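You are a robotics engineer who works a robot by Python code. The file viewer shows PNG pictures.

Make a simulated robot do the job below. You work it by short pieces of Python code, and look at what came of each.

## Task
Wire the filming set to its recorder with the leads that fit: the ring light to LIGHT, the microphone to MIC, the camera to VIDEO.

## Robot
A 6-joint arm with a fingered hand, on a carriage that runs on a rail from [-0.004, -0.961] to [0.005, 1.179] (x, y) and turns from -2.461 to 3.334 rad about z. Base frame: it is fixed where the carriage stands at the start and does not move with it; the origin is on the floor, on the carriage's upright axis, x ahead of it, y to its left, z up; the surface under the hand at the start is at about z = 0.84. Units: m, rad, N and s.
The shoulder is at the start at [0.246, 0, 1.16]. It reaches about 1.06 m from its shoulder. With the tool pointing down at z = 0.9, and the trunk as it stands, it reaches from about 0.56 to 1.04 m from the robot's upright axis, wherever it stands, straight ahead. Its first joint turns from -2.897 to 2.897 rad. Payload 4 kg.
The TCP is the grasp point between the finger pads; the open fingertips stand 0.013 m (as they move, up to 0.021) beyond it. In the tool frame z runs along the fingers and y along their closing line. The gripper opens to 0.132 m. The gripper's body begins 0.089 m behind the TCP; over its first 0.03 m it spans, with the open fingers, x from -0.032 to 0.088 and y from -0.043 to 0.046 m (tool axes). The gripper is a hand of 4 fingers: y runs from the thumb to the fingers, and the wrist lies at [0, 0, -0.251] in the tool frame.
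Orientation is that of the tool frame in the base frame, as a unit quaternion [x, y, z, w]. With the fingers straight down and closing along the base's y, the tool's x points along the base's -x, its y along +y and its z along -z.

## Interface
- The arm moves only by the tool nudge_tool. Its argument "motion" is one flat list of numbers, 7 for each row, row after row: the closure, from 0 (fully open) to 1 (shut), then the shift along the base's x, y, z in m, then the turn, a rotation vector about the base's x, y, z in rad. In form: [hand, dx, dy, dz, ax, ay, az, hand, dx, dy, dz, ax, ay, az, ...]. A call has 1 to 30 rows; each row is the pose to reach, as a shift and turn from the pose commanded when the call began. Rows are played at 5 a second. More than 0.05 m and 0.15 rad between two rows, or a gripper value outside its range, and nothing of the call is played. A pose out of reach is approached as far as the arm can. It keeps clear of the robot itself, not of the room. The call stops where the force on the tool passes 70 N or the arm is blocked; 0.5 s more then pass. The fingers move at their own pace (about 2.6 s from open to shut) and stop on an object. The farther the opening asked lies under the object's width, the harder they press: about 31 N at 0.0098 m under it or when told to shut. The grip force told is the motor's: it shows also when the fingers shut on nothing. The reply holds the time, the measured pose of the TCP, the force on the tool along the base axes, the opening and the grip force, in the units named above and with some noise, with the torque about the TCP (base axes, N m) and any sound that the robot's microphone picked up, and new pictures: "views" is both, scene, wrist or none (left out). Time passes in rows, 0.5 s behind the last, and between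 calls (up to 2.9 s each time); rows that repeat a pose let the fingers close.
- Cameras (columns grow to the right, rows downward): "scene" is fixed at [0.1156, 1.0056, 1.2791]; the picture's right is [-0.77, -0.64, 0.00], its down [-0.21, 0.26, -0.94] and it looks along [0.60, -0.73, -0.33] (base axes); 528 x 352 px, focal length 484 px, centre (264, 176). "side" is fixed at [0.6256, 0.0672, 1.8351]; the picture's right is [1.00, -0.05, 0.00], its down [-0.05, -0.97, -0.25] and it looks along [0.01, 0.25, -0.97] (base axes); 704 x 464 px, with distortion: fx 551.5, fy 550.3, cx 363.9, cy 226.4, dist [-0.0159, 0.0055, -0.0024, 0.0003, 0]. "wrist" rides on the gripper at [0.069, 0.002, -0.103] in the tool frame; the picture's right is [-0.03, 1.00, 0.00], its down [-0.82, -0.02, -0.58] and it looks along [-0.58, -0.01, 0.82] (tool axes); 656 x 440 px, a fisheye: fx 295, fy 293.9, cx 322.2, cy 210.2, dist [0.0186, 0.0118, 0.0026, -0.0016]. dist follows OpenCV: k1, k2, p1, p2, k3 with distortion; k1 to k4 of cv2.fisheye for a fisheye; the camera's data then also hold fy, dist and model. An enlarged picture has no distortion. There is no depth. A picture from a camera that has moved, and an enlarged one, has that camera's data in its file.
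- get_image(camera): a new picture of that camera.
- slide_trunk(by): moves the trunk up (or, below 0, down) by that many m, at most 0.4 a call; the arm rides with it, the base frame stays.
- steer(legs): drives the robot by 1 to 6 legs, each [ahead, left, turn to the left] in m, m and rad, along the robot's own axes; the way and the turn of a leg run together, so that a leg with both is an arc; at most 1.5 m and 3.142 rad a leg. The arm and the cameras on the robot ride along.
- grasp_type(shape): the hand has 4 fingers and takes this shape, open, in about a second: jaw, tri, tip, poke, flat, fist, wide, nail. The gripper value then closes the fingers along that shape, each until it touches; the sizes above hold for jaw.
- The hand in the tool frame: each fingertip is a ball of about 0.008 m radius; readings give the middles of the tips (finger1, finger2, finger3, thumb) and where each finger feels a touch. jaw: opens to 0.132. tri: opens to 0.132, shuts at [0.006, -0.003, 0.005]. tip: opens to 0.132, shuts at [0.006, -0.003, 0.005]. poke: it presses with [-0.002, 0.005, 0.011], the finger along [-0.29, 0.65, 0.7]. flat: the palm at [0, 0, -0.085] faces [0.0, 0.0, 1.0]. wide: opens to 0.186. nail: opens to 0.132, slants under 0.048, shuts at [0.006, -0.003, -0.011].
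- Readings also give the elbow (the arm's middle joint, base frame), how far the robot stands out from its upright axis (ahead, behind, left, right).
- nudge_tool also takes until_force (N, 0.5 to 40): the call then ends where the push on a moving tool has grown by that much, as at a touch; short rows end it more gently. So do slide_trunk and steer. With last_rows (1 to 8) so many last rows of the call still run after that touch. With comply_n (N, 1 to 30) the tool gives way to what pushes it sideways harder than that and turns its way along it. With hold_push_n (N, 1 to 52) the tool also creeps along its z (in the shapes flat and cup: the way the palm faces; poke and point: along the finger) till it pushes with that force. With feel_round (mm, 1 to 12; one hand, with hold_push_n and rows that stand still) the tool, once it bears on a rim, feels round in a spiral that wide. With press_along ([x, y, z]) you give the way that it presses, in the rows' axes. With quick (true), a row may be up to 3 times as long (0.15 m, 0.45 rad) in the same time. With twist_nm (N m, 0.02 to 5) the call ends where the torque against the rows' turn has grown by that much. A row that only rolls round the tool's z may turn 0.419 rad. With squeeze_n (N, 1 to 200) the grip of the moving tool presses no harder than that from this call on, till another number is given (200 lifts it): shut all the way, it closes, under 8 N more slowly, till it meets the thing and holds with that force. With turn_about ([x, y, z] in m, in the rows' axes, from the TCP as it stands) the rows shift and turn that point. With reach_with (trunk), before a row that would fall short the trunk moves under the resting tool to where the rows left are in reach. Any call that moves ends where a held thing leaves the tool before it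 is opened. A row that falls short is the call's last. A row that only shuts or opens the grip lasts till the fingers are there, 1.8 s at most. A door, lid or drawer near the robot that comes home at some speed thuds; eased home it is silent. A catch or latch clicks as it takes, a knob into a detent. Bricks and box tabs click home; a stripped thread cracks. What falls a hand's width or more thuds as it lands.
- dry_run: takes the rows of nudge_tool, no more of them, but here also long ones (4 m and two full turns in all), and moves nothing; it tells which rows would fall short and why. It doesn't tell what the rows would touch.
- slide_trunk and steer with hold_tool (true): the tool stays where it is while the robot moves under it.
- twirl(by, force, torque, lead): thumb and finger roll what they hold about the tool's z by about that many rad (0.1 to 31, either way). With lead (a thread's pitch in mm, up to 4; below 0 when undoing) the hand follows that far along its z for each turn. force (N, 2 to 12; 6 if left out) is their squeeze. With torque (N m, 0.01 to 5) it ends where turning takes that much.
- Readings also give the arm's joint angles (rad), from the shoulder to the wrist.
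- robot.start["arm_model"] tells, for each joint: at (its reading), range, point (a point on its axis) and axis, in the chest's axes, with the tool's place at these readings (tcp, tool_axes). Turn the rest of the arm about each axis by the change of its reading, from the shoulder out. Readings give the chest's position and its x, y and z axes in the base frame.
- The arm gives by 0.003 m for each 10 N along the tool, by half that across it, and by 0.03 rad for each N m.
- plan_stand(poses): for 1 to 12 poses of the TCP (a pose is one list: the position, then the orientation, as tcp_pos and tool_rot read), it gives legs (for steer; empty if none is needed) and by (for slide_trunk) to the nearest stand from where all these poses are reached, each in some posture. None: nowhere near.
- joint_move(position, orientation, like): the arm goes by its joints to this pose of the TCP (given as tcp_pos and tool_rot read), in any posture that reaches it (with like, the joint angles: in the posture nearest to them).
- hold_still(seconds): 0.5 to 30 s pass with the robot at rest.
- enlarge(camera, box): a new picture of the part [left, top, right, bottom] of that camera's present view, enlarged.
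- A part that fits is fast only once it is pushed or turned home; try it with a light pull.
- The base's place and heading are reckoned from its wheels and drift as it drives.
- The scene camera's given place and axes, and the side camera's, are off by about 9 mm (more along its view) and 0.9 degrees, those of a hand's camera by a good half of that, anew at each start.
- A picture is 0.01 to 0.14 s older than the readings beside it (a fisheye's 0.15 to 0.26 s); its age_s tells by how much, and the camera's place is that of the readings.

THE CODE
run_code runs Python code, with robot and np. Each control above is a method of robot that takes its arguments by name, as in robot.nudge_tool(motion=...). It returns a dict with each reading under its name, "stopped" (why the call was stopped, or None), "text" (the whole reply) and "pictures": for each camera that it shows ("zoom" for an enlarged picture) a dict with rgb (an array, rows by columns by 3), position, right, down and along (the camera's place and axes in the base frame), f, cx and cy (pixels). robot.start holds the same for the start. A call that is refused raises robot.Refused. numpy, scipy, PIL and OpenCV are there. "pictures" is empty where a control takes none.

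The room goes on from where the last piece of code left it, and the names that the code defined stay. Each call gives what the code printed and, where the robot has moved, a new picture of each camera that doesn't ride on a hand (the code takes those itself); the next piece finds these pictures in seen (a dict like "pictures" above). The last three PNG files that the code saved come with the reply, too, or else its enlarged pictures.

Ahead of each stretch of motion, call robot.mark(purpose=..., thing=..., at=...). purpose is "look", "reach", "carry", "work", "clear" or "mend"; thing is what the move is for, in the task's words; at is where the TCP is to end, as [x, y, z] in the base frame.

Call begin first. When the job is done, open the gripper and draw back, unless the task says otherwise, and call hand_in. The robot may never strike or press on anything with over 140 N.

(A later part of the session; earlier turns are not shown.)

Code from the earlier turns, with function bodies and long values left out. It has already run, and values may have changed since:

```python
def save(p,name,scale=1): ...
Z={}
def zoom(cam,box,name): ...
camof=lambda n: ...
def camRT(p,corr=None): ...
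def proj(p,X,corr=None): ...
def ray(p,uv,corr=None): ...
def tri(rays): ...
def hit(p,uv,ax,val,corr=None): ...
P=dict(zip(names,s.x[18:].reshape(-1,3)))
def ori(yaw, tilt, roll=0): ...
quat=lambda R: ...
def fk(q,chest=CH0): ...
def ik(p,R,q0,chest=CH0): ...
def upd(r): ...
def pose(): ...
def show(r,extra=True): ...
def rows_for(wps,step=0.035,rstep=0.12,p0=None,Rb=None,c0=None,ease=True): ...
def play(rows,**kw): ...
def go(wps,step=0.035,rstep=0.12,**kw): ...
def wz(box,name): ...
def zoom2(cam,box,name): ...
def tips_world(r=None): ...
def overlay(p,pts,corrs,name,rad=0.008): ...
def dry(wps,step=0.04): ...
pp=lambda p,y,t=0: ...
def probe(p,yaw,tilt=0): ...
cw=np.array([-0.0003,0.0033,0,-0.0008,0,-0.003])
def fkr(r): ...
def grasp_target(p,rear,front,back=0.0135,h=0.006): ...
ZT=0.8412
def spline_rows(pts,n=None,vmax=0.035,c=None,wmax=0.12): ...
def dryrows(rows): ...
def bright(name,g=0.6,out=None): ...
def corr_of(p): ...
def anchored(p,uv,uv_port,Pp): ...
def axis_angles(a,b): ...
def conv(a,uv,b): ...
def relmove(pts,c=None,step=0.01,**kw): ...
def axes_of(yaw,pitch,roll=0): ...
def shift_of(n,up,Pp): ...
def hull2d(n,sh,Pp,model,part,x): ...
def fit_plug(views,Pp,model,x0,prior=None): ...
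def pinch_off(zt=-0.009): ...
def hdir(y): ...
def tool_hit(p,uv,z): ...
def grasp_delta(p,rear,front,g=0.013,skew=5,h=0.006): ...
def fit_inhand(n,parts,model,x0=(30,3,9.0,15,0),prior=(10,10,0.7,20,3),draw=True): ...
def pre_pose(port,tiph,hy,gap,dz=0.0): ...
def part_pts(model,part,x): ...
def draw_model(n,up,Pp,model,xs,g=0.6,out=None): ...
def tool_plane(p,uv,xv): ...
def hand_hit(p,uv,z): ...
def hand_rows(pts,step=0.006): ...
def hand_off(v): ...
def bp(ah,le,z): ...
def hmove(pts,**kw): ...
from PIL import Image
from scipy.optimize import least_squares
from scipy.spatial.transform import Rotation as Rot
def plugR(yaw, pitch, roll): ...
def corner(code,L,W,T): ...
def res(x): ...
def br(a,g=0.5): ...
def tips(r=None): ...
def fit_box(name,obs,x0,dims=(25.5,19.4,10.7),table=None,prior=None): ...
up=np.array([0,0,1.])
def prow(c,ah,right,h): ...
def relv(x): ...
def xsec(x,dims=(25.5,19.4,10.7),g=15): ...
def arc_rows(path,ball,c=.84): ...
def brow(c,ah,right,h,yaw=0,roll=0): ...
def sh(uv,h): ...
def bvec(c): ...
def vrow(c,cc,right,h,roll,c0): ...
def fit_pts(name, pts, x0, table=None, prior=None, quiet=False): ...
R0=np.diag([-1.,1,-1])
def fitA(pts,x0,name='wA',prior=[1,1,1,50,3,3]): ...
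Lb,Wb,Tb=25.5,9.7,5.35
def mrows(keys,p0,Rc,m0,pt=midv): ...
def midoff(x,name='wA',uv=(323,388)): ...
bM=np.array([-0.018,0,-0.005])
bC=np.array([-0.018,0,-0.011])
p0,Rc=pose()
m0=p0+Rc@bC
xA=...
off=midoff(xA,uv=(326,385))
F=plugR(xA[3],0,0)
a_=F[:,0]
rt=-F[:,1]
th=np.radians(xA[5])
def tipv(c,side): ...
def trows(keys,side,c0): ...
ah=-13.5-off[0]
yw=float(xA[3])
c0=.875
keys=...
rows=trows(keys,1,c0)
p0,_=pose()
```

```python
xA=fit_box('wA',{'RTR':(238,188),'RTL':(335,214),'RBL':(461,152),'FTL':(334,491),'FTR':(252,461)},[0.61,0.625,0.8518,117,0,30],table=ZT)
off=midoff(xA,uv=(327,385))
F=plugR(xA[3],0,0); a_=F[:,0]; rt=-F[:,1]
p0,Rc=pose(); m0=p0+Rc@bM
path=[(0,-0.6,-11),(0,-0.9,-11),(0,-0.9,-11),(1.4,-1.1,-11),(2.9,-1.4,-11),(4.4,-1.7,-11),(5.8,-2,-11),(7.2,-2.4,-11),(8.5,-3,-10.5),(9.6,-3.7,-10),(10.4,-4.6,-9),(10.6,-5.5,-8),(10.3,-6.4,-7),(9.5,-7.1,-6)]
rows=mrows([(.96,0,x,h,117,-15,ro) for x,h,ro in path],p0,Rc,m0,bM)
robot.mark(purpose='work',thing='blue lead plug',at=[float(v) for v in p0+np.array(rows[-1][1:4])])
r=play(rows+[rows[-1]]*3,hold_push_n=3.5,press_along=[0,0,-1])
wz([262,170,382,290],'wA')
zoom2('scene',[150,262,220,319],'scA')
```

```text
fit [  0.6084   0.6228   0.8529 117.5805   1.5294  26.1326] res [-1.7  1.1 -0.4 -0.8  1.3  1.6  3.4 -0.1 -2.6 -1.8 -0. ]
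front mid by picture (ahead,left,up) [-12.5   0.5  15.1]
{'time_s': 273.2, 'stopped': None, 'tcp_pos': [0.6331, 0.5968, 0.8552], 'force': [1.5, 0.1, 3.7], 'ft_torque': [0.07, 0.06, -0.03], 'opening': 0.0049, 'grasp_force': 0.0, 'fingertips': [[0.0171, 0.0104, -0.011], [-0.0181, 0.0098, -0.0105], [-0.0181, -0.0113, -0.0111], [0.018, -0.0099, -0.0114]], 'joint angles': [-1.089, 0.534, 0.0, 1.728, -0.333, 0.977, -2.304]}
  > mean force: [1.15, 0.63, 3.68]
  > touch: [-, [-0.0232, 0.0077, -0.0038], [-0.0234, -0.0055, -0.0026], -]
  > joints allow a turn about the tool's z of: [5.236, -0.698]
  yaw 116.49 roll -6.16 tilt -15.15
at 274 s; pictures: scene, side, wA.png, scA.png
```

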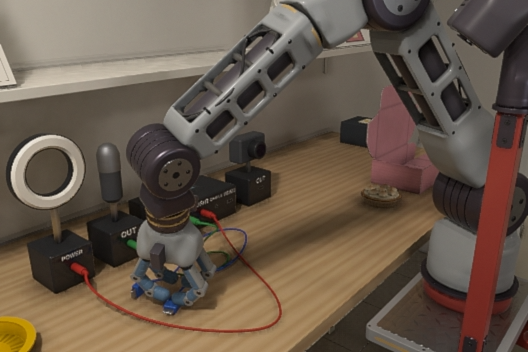

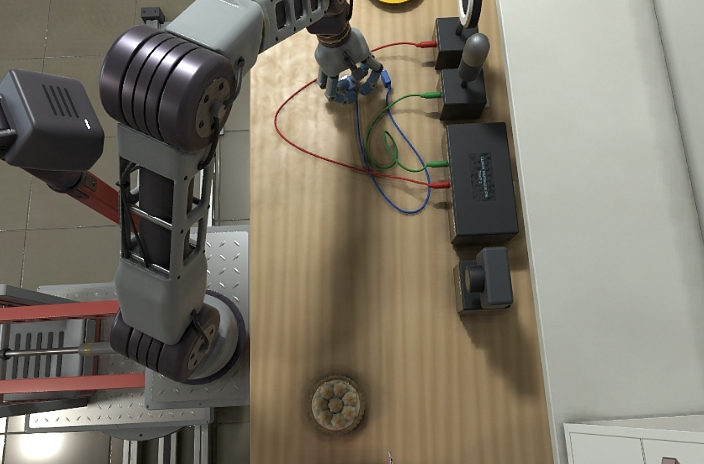

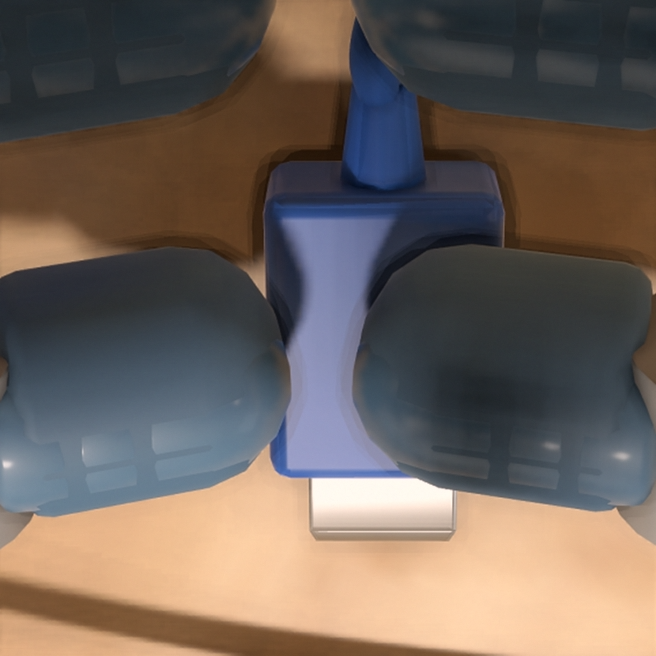

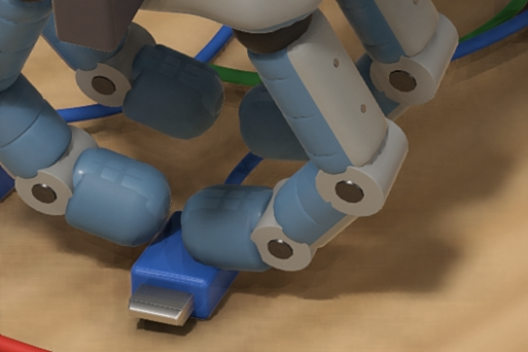

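```python
xA=fitA([((-Lb,-Wb,-Tb),(273,161)),((-Lb,Wb,-Tb),(493,161)),((-Lb,-Wb,Tb),(263,204)),((-Lb,Wb,Tb),(505,201)),((0,-Wb,Tb),(272,477)),((9,6.5,0),(454,539)),((9,-6.5,0),(312,539))],[0.615,0.625,0.8466,117,0,-5],prior=[1,1,1,50,3,20])
off=midoff(xA,uv=(321,388))
```

```text
fit [  0.6153   0.6257   0.8489 116.1355   1.8096  -5.2046] res [ 0.8  2.3 -1.1  2.   2.1 -1.  -2.3  0.3  0.9 -0.5 -0.8 -1.7  0.7 -2.   4.7  0.   0.   0.  -0.   0.6 -0. ]
tips in plug frame (ahead,left,up)
[[-47.4   7.1  20.1]
 [-13.6   5.7  10.6]
 [-13.3 -15.2  13.4]
 [-48.1 -13.   22.9]]
front mid by picture (ahead,left,up) [-12.1  -4.   12.3]
at 274 s; pictures: none, as the robot has not moved
```

```python
F=plugR(xA[3],0,0); a_=F[:,0]; rt=-F[:,1]; yw=float(xA[3])
p0,Rc=pose(); bRc=np.array([-0.018,-0.0081,-0.0086]); m0=p0+Rc@bRc
keys=[(.96,-0.4,-1.5,0,yw,-15,-6),(.96,-0.9,-3.8,-0.1,yw,-15,-5),(.96,-1.5,-6.5,-0.4,yw,-15,-4),(.96,-2.1,-9.3,-0.9,yw,-15,-4),(.96,-2.5,-11.8,-1.2,yw,-15,-5),(.96,-2.6,-13,-1.2,yw,-15,-6),(.96,-2.6,-13,-1.2,yw,-15,-7)]
rows=mrows(keys,p0,Rc,m0,bRc)
robot.mark(purpose='reach',thing='blue lead plug',at=[float(v) for v in p0+np.array(rows[-1][1:4])])
r=play(rows+[rows[-1]]*2,hold_push_n=4,press_along=[0,0,-1])
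wz([262,170,382,290],'wA')
zoom2('scene',[150,262,220,319],'scA')
```

```text
{'time_s': 275.8, 'stopped': None, 'tcp_pos': [0.623, 0.5881, 0.8519], 'force': [1.2, -0.6, 3.6], 'ft_torque': [0.06, 0.0, -0.01], 'opening': 0.0053, 'grasp_force': 0.0, 'fingertips': [[0.0171, 0.0104, -0.011], [-0.0182, 0.0107, -0.0112], [-0.0181, -0.0101, -0.012], [0.018, -0.0099, -0.0114]], 'joint angles': [-1.1, 0.508, 0.0, 1.784, -0.347, 0.937, -2.271]}
  > mean force: [0.89, -0.57, 3.56]
  > touch: [-, -, [-0.0222, -0.0037, -0.0053], -]
  > joints allow a turn about the tool's z of: [5.236, -0.698]
  yaw 116.30 roll -6.91 tilt -14.56
at 276 s; pictures: scene, side, wA.png, scA.png
```

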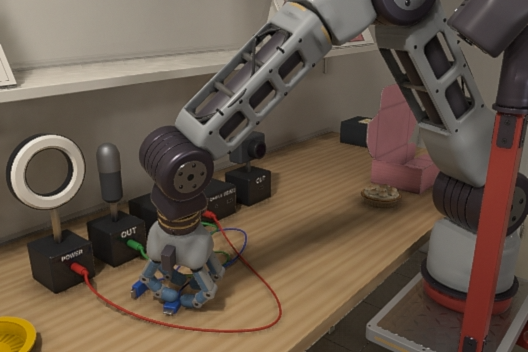

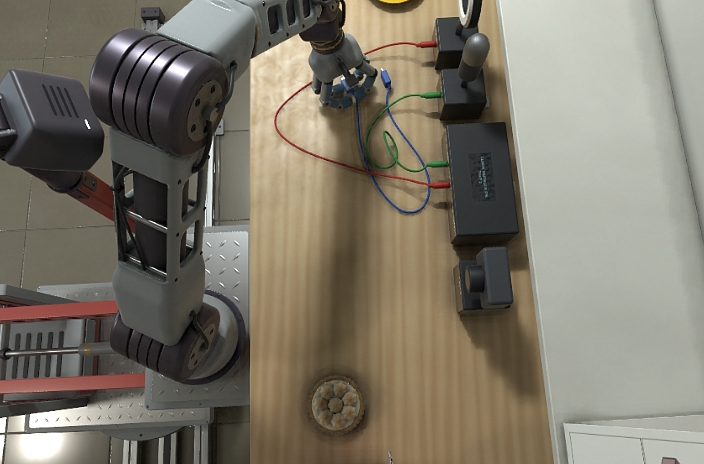

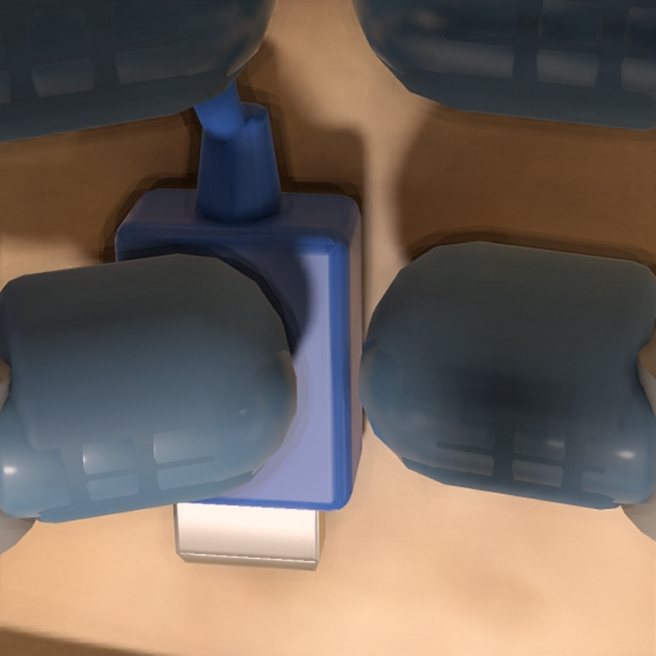

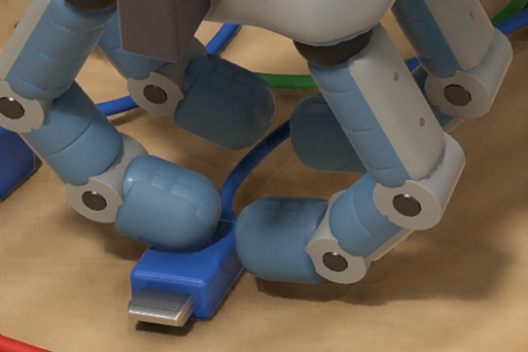

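```python
keys=[(.865,.93,0,1.8,0,yw,-15,-8),(.865,.89,0,3.8,0,yw,-14,-10),(.865,.865,0,5.5,0,yw,-13,-12),(.865,.865,0,6.5,0,yw,-12,-13.5),(.865,.865,0,8,0,yw,-11,-14),(.865,.865,0,9.7,0,yw,-10,-14),(.865,.865,0,11.2,-0.3,yw,-9,-14),(.865,.865,0,12.5,-0.7,yw,-8,-14),(.865,.865,0,13.5,-1.0,yw,-8,-14),(.865,.865,0,14.3,-1.1,yw,-8,-14)]
rows=trows(keys,-1,.96)
print(np.round(rows,4))
p0,_=pose(); robot.mark(purpose='reach',thing='blue lead plug',at=[float(v) for v in p0+np.array(rows[-1][1:4])])
r=play(rows+[rows[-1]]*2,hold_push_n=4,press_along=[0,0,-1],squeeze_n=5)
wz([262,170,382,290],'wA')
zoom2('scene',[150,262,220,319],'scA')
```

```text
[[ 0.865  -0.0001 -0.0001 -0.0003  0.0016 -0.0204 -0.0038]
 [ 0.865  -0.0005 -0.0002 -0.0014  0.0326 -0.0441 -0.0014]
 [ 0.865  -0.0002  0.0001 -0.0025  0.0634 -0.0678  0.0017]
 [ 0.865   0.0009  0.0007 -0.0031  0.0903 -0.0837  0.0051]
 [ 0.865   0.0024  0.0015 -0.0036  0.1096 -0.084   0.0085]
 [ 0.865   0.0039  0.0024 -0.0039  0.125  -0.0764  0.0117]
 [ 0.865   0.0053  0.0031 -0.0045  0.1403 -0.0687  0.0148]
 [ 0.865   0.0065  0.0038 -0.0053  0.1557 -0.0611  0.018 ]
 [ 0.865   0.0074  0.0043 -0.0056  0.1557 -0.0611  0.018 ]
 [ 0.865   0.0081  0.0046 -0.0057  0.1557 -0.0611  0.018 ]]
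{'time_s': 278.4, 'stopped': None, 'tcp_pos': [0.6304, 0.5948, 0.8505], 'force': [1.1, -0.6, 3.6], 'ft_torque': [0.09, 0.03, -0.02], 'opening': 0.0175, 'grasp_force': 0.0, 'fingertips': [[0.0177, 0.0166, -0.0106], [-0.0175, 0.0177, -0.0109], [-0.0184, -0.0168, -0.011], [0.018, -0.017, -0.0105]], 'joint angles': [-1.082, 0.452, 0.0, 1.894, -0.398, 0.723, -2.21]}
  > mean force: [0.38, -0.25, 4.18]
  > touch: [-, -, [-0.023, -0.0125, -0.003], -]
  > joints allow a turn about the tool's z of: [5.236, -0.698]
  yaw 116.16 roll -13.90 tilt -8.19
at 278 s; pictures: scene, side, wA.png, scA.png
```

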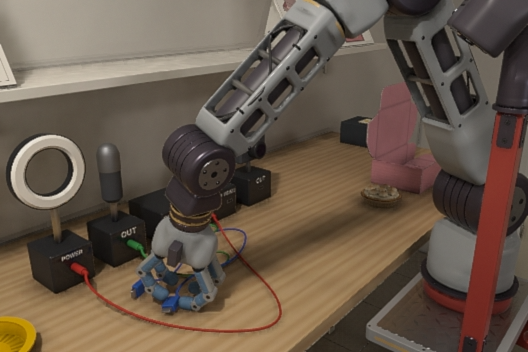

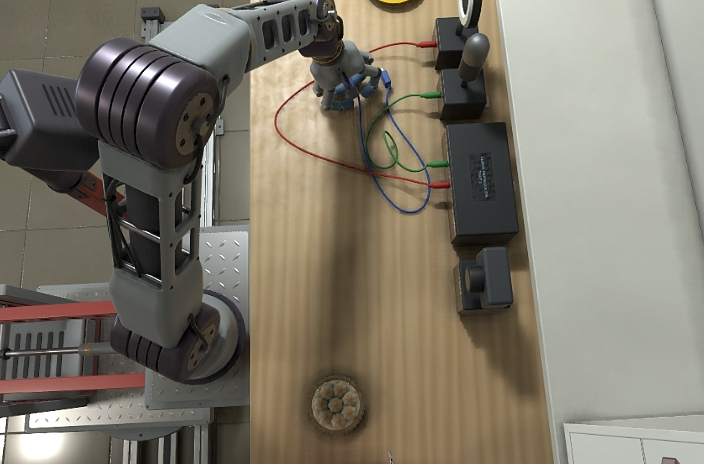

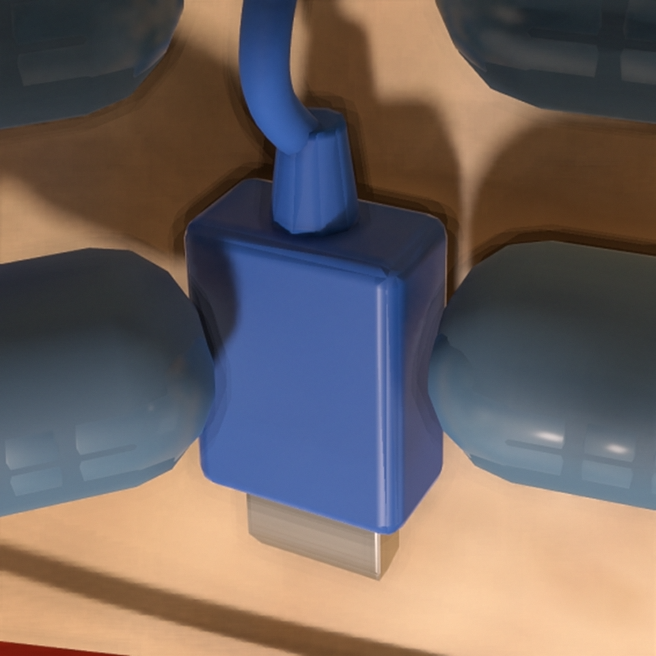

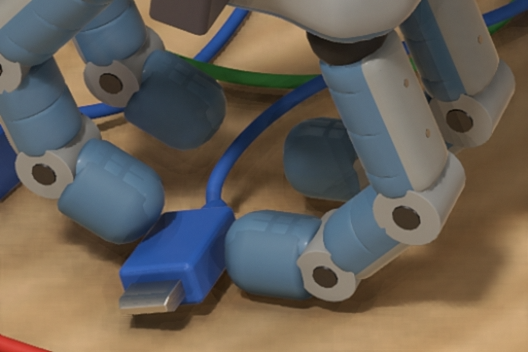

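```python
xA=fit_pts('wA',[((-Lb,-Wb,-Tb),(250,179)),((-Lb,Wb,-Tb),(446,217)),((-Lb,-Wb,Tb),(185,225)),((-Lb,Wb,Tb),(391,272)),((0,-Wb,Tb),(202,481)),((0,Wb,Tb),(394,536)),((0,Wb,-Tb),(443,470))],[0.615,0.625,0.849,117,0,15],prior=[1,1,0.002,50,5,50])
def xsecF(x,g=15):
    R=plugR(*x[3:6]); F=plugR(x[3],0,0)
    for n,(yy,zz) in {'left-top':(Wb,Tb),'left-bot':(Wb,-Tb),'right-top':(-Wb,Tb),'right-bot':(-Wb,-Tb)}.items():
        v=F.T@R@np.array([-g,yy,zz]); print(n,'right %.1f h %.1f'%(-v[1],v[2]+(x[2]-ZT)*1000))
xsecF(xA); off=midoff(xA,uv=(322,385))
p0,Rc=pose(); F=plugR(xA[3],0,0)
for s_,n in ((1,'left'),(-1,'right')):
    v=F.T@(Rc@(tipv(.865,s_)-bC))*1000+off; print(n,'eff: right %.1f h %.1f'%(-v[1],v[2]+(xA[2]-ZT)*1000))
```

```text
fit [  0.6164   0.6268   0.8488 116.6832   1.8571  13.6322] res [-0.7  0.3  0.4  0.7 -0.5  0.5  0.3 -0.7 -0.1 -1.2 -0.2 -0.3  0.8  0.6  0.   0.  -0.1 -0.   0.4 -0. ]
left-top right -8.2 h 14.6
left-bot right -10.7 h 4.2
right-top right 10.7 h 10.0
right-bot right 8.2 h -0.4
front mid by picture (ahead,left,up) [-16.    2.8   9.2]
left eff: right -16.1 h 11.0
right eff: right 11.6 h 17.9
at 278 s; pictures: none, as the robot has not moved
```

```python
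F=plugR(xA[3],0,0); a_=F[:,0]; rt=-F[:,1]
keys=[(.865,.865,0,-0.1,0.1,yw,-8,-15.3),(.865,.865,0,-0.3,0.2,yw,-8,-16.7),(.865,.865,0,-0.4,0.3,yw,-8,-18)]
rows=trows(keys,1,.865); print(np.round(rows,4))
r=play(rows+[rows[-1]]*2)
wz([262,170,382,290],'wA')
zoom2('scene',[150,262,220,319],'scA')
```

```text
[[ 0.865  -0.     -0.      0.0004  0.0136 -0.0205  0.0005]
 [ 0.865  -0.0002 -0.0001  0.0009  0.0243 -0.0425  0.0005]
 [ 0.865  -0.0002 -0.0001  0.0013  0.0343 -0.0628  0.0006]]
{'time_s': 279.5, 'stopped': None, 'tcp_pos': [0.6301, 0.5951, 0.8505], 'force': [0.3, 0.5, -0.3], 'ft_torque': [0.0, 0.03, -0.01], 'opening': 0.0176, 'grasp_force': 0.1, 'fingertips': [[0.0177, 0.0166, -0.0106], [-0.0175, 0.0177, -0.0109], [-0.0184, -0.0168, -0.0105], [0.018, -0.017, -0.0105]], 'joint angles': [-1.105, 0.436, 0.0, 1.939, -0.51, 0.668, -2.084]}
  > mean force: [-0.25, 0.46, -0.26]
  > joints allow a turn about the tool's z of: [5.061, -0.873]
  yaw 116.14 roll -17.95 tilt -8.58
at 280 s; pictures: scene, side, wA.png, scA.png
```

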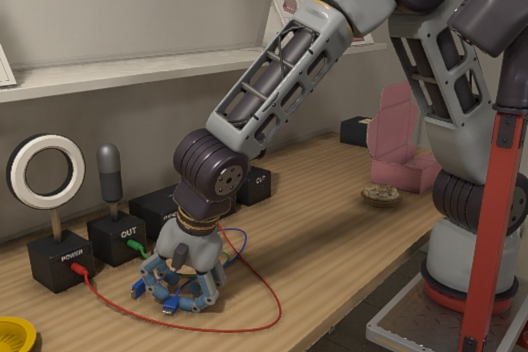

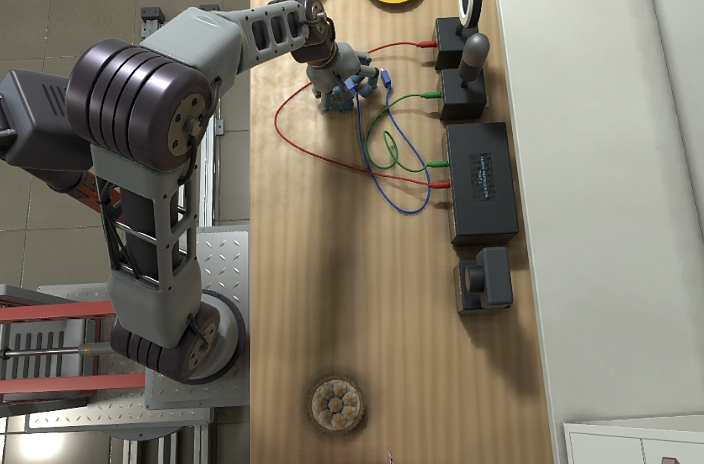

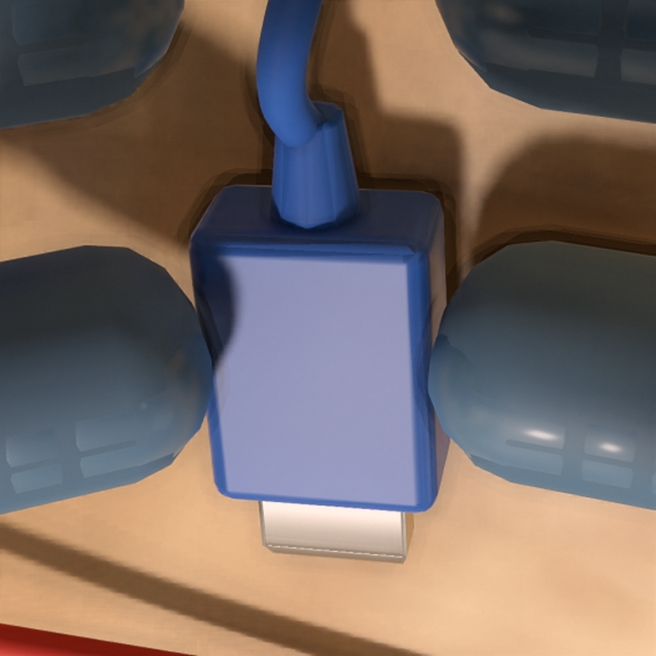

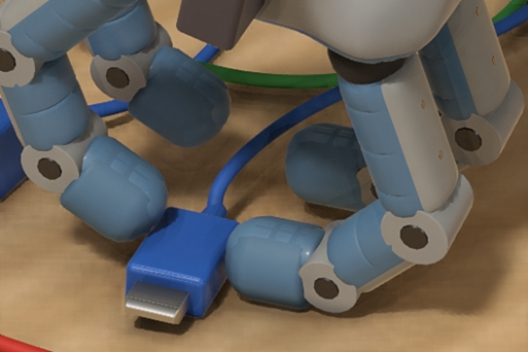

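```python
xA=fit_pts('wA',[((-Lb,-Wb,-Tb),(224,184)),((-Lb,Wb,-Tb),(439,193)),((-Lb,-Wb,Tb),(190,242)),((-Lb,Wb,Tb),(421,252)),((0,-Wb,Tb),(216,497)),((0,Wb,Tb),(431,513))],[0.615,0.625,0.848,117,0,-5],prior=[1,1,0.002,50,5,50])
xsecF(xA); off=midoff(xA,uv=(322,385))
keys=[(.865,.865,0,0.1*i,dh,yw,tl,ro) for i,(dh,tl,ro) in enumerate([(-0.8,-8,-16),(-1.7,-8,-14),(-2.6,-7.5,-12),(-3.3,-7,-10),(-3.9,-6,-8),(-4.4,-5,-6),(-4.8,-3.5,-4),(-5.1,-2,-2),(-5.3,-1,0)])]
rows=trows(keys,1,.865)
p0,_=pose(); robot.mark(purpose='reach',thing='blue lead plug',at=[float(v) for v in p0+np.array(rows[-1][1:4])])
r=play(rows+[rows[-1]]*2,until_force=22)
wz([262,170,382,290],'wA')
zoom2('scene',[150,262,220,319],'scA')
```

```text
fit [  0.6166   0.626    0.848  118.3011   0.1455  -6.4293] res [-0.6  1.1  1.   0.6 -0.9 -0.4  0.4 -0.3  0.1 -0.8  0.1 -0.2  0.   0.  -0.   0.   0.  -0. ]
left-top right -10.2 h 11.0
left-bot right -9.0 h 0.3
right-top right 9.0 h 13.1
right-bot right 10.2 h 2.5
front mid by picture (ahead,left,up) [-15.2   2.9   9.4]
{'time_s': 281.9, 'stopped': None, 'tcp_pos': [0.6294, 0.5942, 0.8378], 'force': [0.7, 0.0, 2.2], 'ft_torque': [0.0, 0.05, 0.0], 'opening': 0.0181, 'grasp_force': 0.1, 'fingertips': [[0.0177, 0.0166, -0.0106], [-0.0179, 0.018, -0.0106], [-0.0176, -0.0167, -0.0115], [0.018, -0.017, -0.0105]], 'joint angles': [-0.972, 0.515, 0.0, 1.792, -0.014, 0.836, -2.621]}
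  > mean force: [-0.6, -0.58, 3.32]
  > touch: [-, [-0.0188, 0.0133, -0.0082], [-0.0174, -0.0112, -0.0091], -]
  > joints allow a turn about the tool's z of: [5.585, -0.349]
  yaw 116.15 roll -0.21 tilt -0.55
at 282 s; pictures: scene, side, wA.png, scA.png
```

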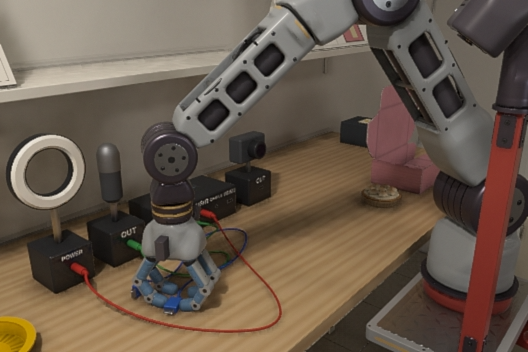

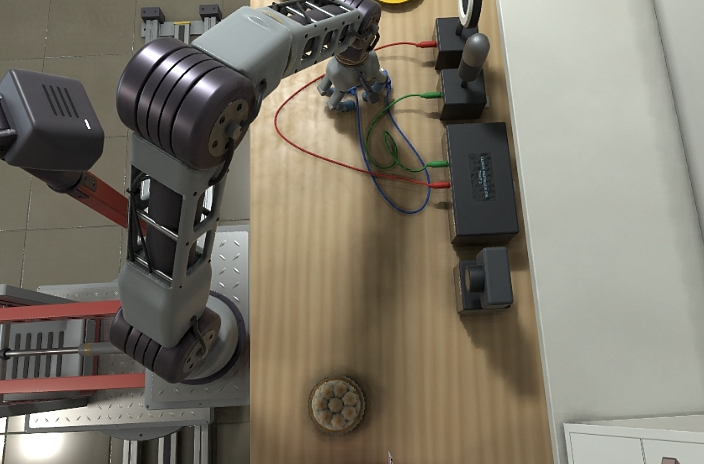

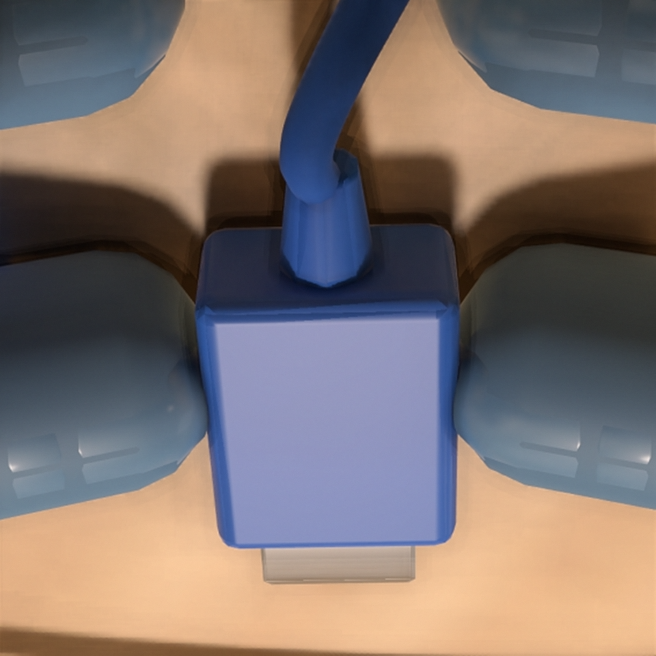

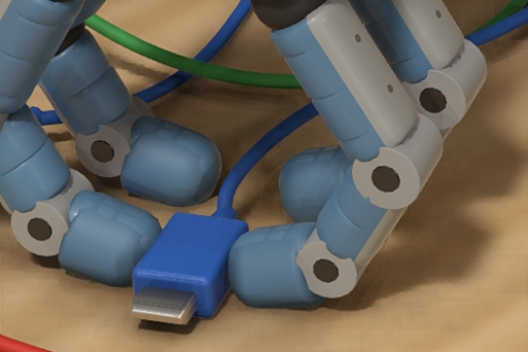

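```python
p0,_=pose(); robot.mark(purpose='reach',thing='blue lead plug',at=[float(v) for v in p0])
r=play([[1,0,0,0,0,0,0]]*4,squeeze_n=12)
wz([262,170,382,290],'wA')
zoom2('scene',[150,262,220,319],'scA')
```

```text
{'time_s': 283.2, 'stopped': None, 'tcp_pos': [0.6303, 0.5947, 0.8371], 'force': [-1.3, -0.6, 5.5], 'ft_torque': [-0.07, -0.06, -0.03], 'opening': 0.0033, 'grasp_force': 0.1, 'fingertips': [[0.0182, 0.0041, -0.0083], [-0.018, 0.0194, -0.0108], [-0.0175, -0.0168, -0.0091], [0.0182, -0.0063, -0.0104]], 'joint angles': [-0.974, 0.513, 0.0, 1.791, -0.017, 0.838, -2.616]}
  > mean force: [0.03, -0.11, 3.07]
  > touch: [[0.0177, 0.002, -0.0035], -, [-0.0198, -0.012, -0.0079], -]
  > joints allow a turn about the tool's z of: [5.585, -0.349]
  yaw 116.15 roll -0.27 tilt -0.64
at 283 s; pictures: scene, side, wA.png, scA.png
```

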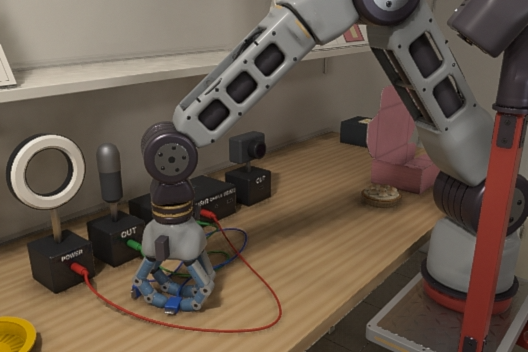

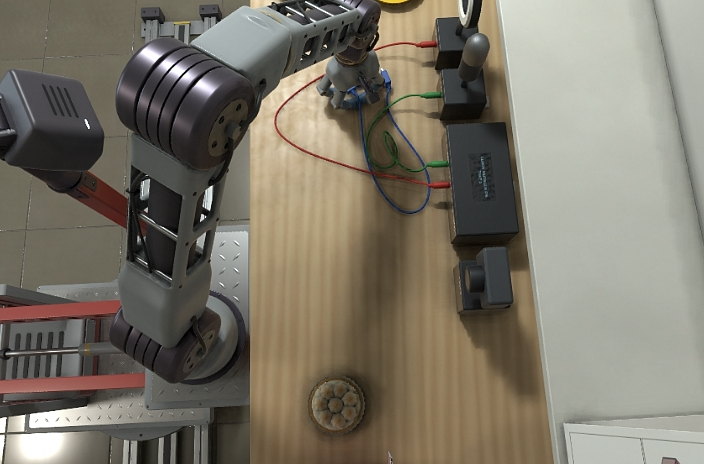

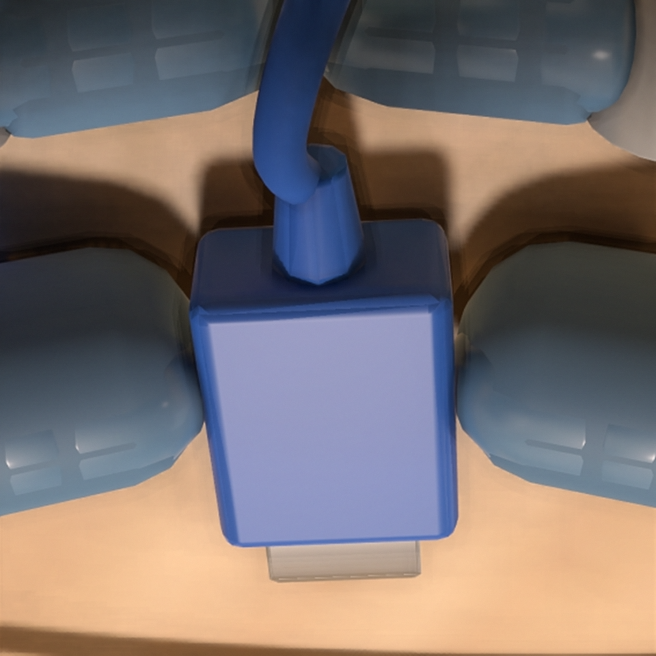

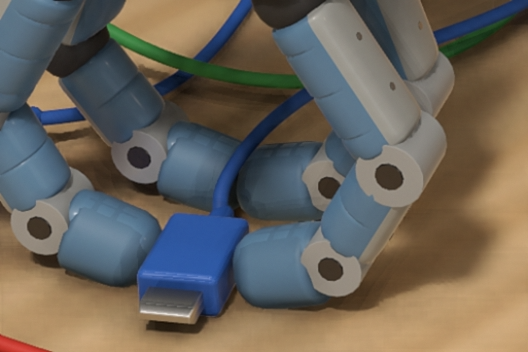

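```python
r=play([[1,0,0,0,0,0,0]]*4,squeeze_n=12,hold_push_n=2.5)
wz([262,170,382,290],'wA')
```

```text
{'time_s': 284.2, 'stopped': None, 'tcp_pos': [0.6303, 0.5947, 0.8366], 'force': [-0.5, -0.8, 0.2], 'ft_torque': [-0.02, -0.03, -0.02], 'opening': 0.0016, 'grasp_force': 12.4, 'fingertips': [[0.018, 0.003, -0.01], [-0.0183, 0.0172, -0.0115], [-0.0186, -0.0147, -0.0101], [0.0183, -0.0044, -0.01]], 'joint angles': [-0.974, 0.513, 0.0, 1.791, -0.017, 0.84, -2.616]}
  > mean force: [-0.46, 0.22, 2.4]
  > touch: [-, [-0.0195, 0.0116, -0.0101], [-0.0164, -0.0094, -0.0086], -]
  > joints allow a turn about the tool's z of: [5.585, -0.349]
  yaw 116.25 roll -0.27 tilt -0.64
at 284 s; pictures: scene, side, wA.png
```

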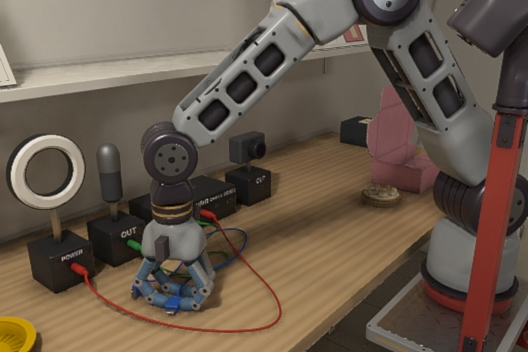

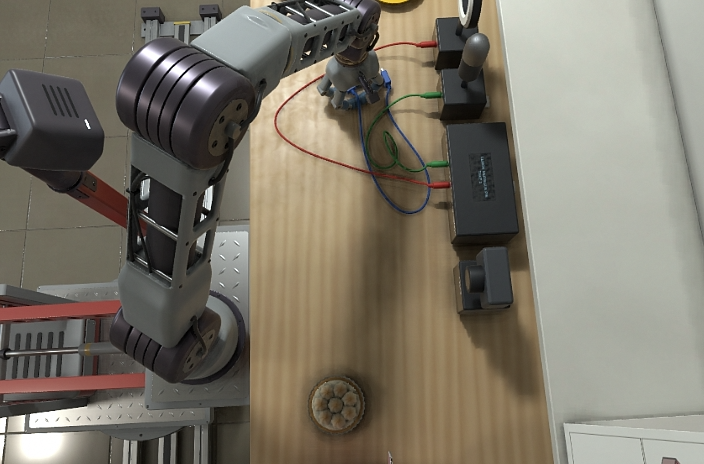

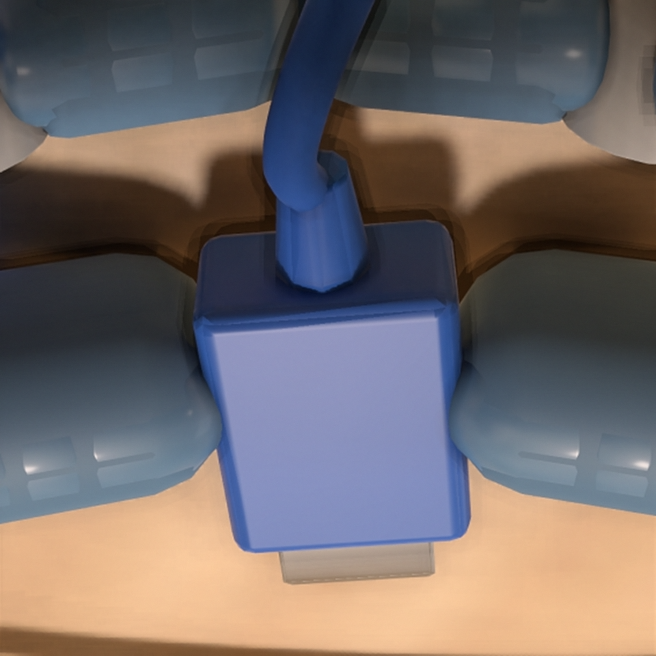

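```python
p0,Rc=pose(); print(p0)
pts=[(0.631,0.593,0.853,116,0,0,1),(0.634,0.582,0.90,110,0,0,1),(0.645,0.54,0.99,92,0,0,1),(0.66,0.48,1.07,70,0,0,1),(0.668,0.44,1.11,55,0,0,1)]
rows=spline_rows(pts,vmax=0.025)
print(len(rows)); print(np.round(rows,3))
print(dryrows(rows))
```

```text
[0.6303 0.5947 0.8366]
16
[[ 1.     0.    -0.001  0.009  0.006  0.006 -0.001]
 [ 1.     0.001 -0.003  0.027  0.008  0.009 -0.015]
 [ 1.     0.003 -0.008  0.049  0.008  0.009 -0.067]
 [ 1.     0.004 -0.015  0.07   0.009  0.009 -0.127]
 [ 1.     0.006 -0.023  0.091  0.009  0.008 -0.19 ]
 [ 1.     0.009 -0.032  0.111  0.009  0.008 -0.26 ]
 [ 1.     0.011 -0.042  0.131  0.009  0.008 -0.335]
 [ 1.     0.014 -0.053  0.151  0.01   0.007 -0.412]
 [ 1.     0.017 -0.065  0.169  0.01   0.007 -0.49 ]
 [ 1.     0.021 -0.077  0.188  0.01   0.007 -0.572]
 [ 1.     0.024 -0.091  0.205  0.011  0.006 -0.657]
 [ 1.     0.028 -0.105  0.222  0.011  0.006 -0.747]
 [ 1.     0.031 -0.12   0.239  0.011  0.005 -0.84 ]
 [ 1.     0.034 -0.135  0.255  0.012  0.005 -0.941]
 [ 1.     0.036 -0.148  0.267  0.012  0.004 -1.026]
 [ 1.     0.038 -0.155  0.273  0.012  0.004 -1.069]]
every row is in reach
True
at 284 s; pictures: scene, side
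```

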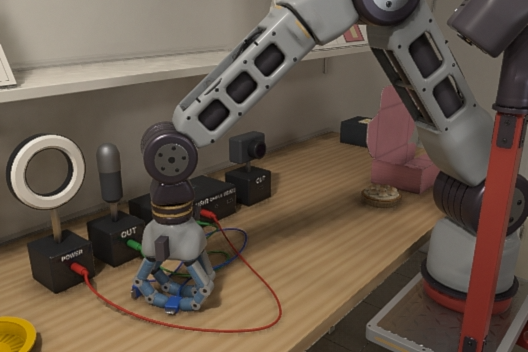

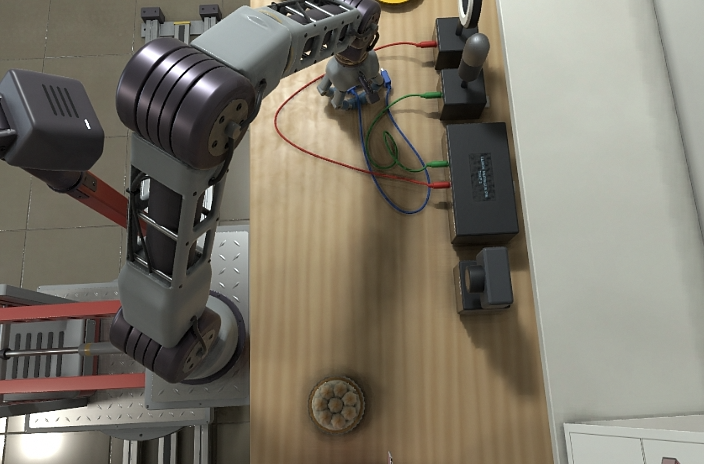

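```python
rows=[list(map(float,x)) for x in rows]
rows=[[1,0,0,0.003,0,0,0],[1,0,-0.0005,0.009,0.003,0.003,0],[1,0.0005,-0.0015,0.018,0.006,0.006,-0.005],[1,0.001,-0.004,0.032,0.008,0.009,-0.025]]+rows[2:]
robot.mark(purpose='carry',thing='blue lead plug for VIDEO',at=[0.668,0.44,1.11])
r=play(rows+[rows[-1]]*2)
wz([262,170,382,290],'wA')
zoom2('scene',[110,120,290,330],'scW')
r3=robot.get_image(camera='wrist'); Image.fromarray(r3['pictures']['wrist']['rgb']).resize((1312,880),Image.LANCZOS).save('wrist_now.png')
```

```text
{'time_s': 288.6, 'stopped': None, 'tcp_pos': [0.6649, 0.4399, 1.1118], 'force': [-0.4, 0.1, -0.2], 'ft_torque': [0.02, -0.04, 0.03], 'opening': 0.0014, 'grasp_force': 11.9, 'fingertips': [[0.018, 0.003, -0.01], [-0.0183, 0.0172, -0.0115], [-0.0186, -0.0147, -0.0101], [0.0183, -0.0044, -0.01]], 'joint angles': [-0.705, 0.094, 0.0, 1.627, 0.002, 1.422, -1.827]}
  > mean force: [0.03, -0.08, -0.07]
  > touch: [-, [-0.0198, 0.0121, -0.0096], [-0.0171, -0.0097, -0.0096], -]
  > joints allow a turn about the tool's z of: [4.712, -1.047]
  yaw 54.92 roll 0.10 tilt 0.05
at 289 s; pictures: scene, side, wA.png, scW.png, wrist_now.png
```

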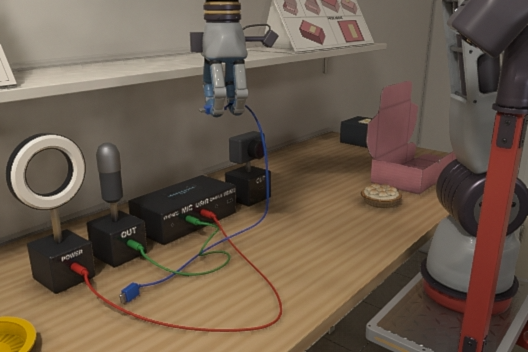

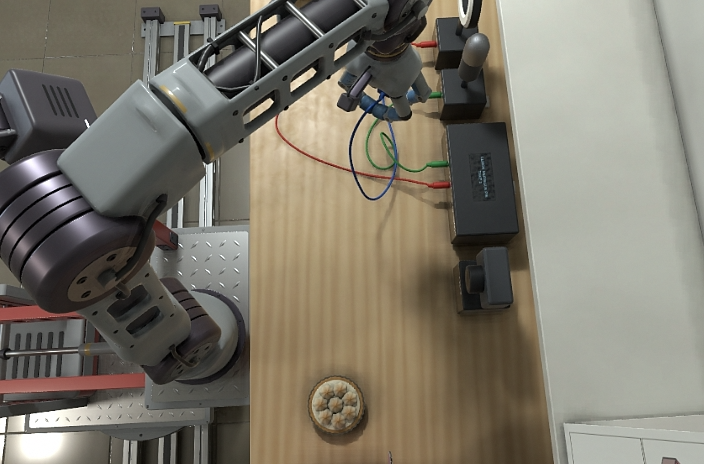

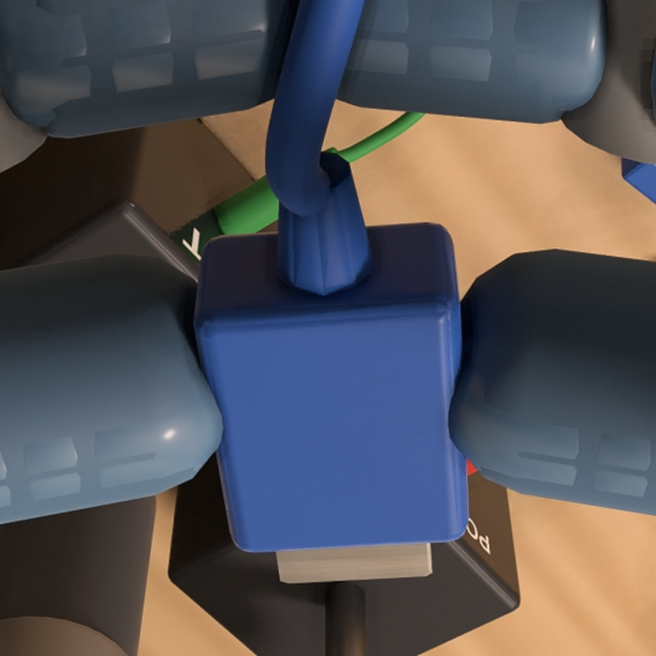

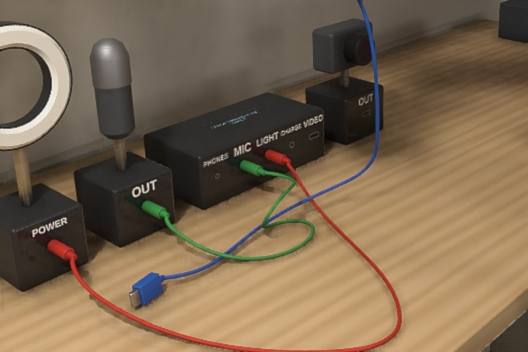

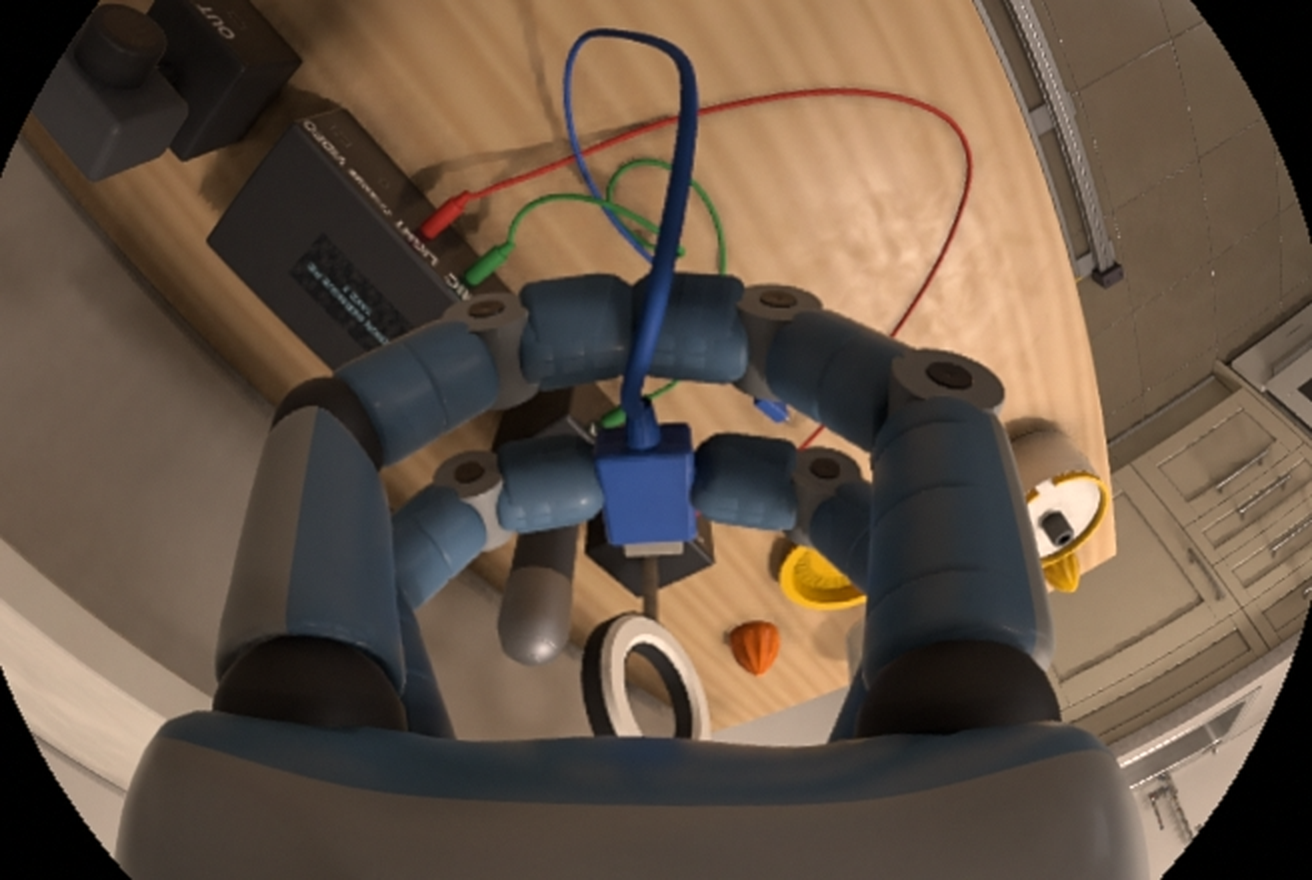

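```python
def inhand(name,pts,x0=None):
    ptcp,Rt=Z[name]['tcp']; Hm=Rt@R0     # hand frame: x ahead, y left, z up
    def res(x):
        R=Hm@plugR(*x[3:6]); o=ptcp+Hm@x[:3]/1000; out=[]
        for m,uv in pts: out+=list((np.array(proj(Z[name],o+R@np.array(m)/1000,cw))-uv)/2)
        out+=[(x[2]-11.2)/0.5,x[4]/3]
        return np.array(out)
    s=least_squares(res,np.array([33,0,10,0,0,0.] if x0 is None else x0)); print('in hand (ahead,left,up,yaw,pitch,roll)',np.round(s.x,1),'res',np.round(s.fun,1)); return s.x
IH=inhand('wA',[((-Lb,-Wb,-Tb),(203,237)),((-Lb,Wb,-Tb),(451,222)),((-Lb,-Wb,Tb),(194,322)),((-Lb,Wb,Tb),(459,306)),((0,-Wb,Tb),(235,553)),((0,Wb,Tb),(467,541))])
ptcp,Rt=Z['wA']['tcp']; Hm=Rt@R0; R=Hm@plugR(*IH[3:]); o=ptcp+Hm@IH[:3]/1000
for m in [(0,-7,2.3),(0,7,2.3),(7.5,-7,2.3),(7.5,7,2.3),(9,-7,1),(9,7,1)]: print(m,np.round(proj(Z['wA'],o+R@np.array(m)/1000,cw)))
print(P['VIDEO'])
```

```text
in hand (ahead,left,up,yaw,pitch,roll) [30.5  1.2 10.8  3.3 -1.5  0.1] res [ 0.6 -1.2 -0.7 -1.3  0.4  0.5 -0.3  0.6 -0.2  0.8  0.2  0.7 -0.9 -0.5]
(0, -7, 2.3) [268. 525.]
(0, 7, 2.3) [433. 516.]
(7.5, -7, 2.3) [277. 583.]
(7.5, 7, 2.3) [436. 575.]
(9, -7, 1) [279. 583.]
(9, 7, 1) [436. 575.]
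[0.7899 0.3031 0.8796]
at 289 s; pictures: none, as the robot has not moved
```

```python
def tcp_for(front,IH,yaw=0,pitch=0,roll=0):
    Hm=plugR(yaw,pitch,roll)@plugR(*IH[3:]).T
    return np.array(front)-Hm@IH[:3]/1000, Hm@R0
pt,Rt_=tcp_for([0.7899+0.001-0.021,0.3031+0.001,0.8796],IH)
e=Rot.from_matrix(Rt_@R0).as_euler('ZYX',degrees=True); print(pt,e)
ywf,tlf=e[0],-e[1]
print(np.round(Rot.from_matrix(ori(ywf,tlf,0)@Rt_.T).as_rotvec(),4))
pts=[(0.658,0.385,1.06,36,0,0,1),(0.645,0.325,0.975,12,0,0,1),(0.66,0.305,0.905,0,0.5,0,1),(0.70,pt[1],0.876,ywf,tlf,0,1),(pt[0]-0.003,pt[1],pt[2],ywf,tlf,0,1)]
rows=[list(map(float,x)) for x in spline_rows(pts,vmax=0.025)]
last=list(rows[-1]); last[1]+=0.003
rows+= [last]*3
print(len(rows),dryrows(rows))
robot.mark(purpose='carry',thing='blue lead plug for VIDEO',at=[float(v) for v in pt])
r=play(rows)
wz([262,190,382,310],'wA')
zoom2('scene',[110,130,290,330],'scW')
r3=robot.get_image(camera='wrist'); Image.fromarray(r3['pictures']['wrist']['rgb']).resize((1312,880),Image.LANCZOS).save('wrist_now.png')
```

```text
[0.7397 0.3046 0.868 ] [-3.2513 -1.507  -0.0071]
[ 0.0001 -0.      0.    ]
every row is in reach
20 True
{'time_s': 293.0, 'stopped': None, 'tcp_pos': [0.7415, 0.3047, 0.867], 'force': [-0.2, -0.4, 0.4], 'ft_torque': [0.0, 0.04, -0.04], 'opening': 0.0014, 'grasp_force': 12.3, 'fingertips': [[0.018, 0.003, -0.01], [-0.0183, 0.0172, -0.0115], [-0.0188, -0.0149, -0.0118], [0.0183, -0.0044, -0.01]], 'joint angles': [-0.368, 0.281, 0.0, 2.082, -0.009, 0.754, -1.143]}
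  > mean force: [0.27, -0.06, 0.01]
  > touch: [-, [-0.0201, 0.0119, -0.0094], [-0.0172, -0.0092, -0.01], -]
  > joints allow a turn about the tool's z of: [4.014, -1.745]
  yaw -3.20 roll 0.38 tilt 1.36
at 293 s; pictures: scene, side, wA.png, scW.png, wrist_now.png
```

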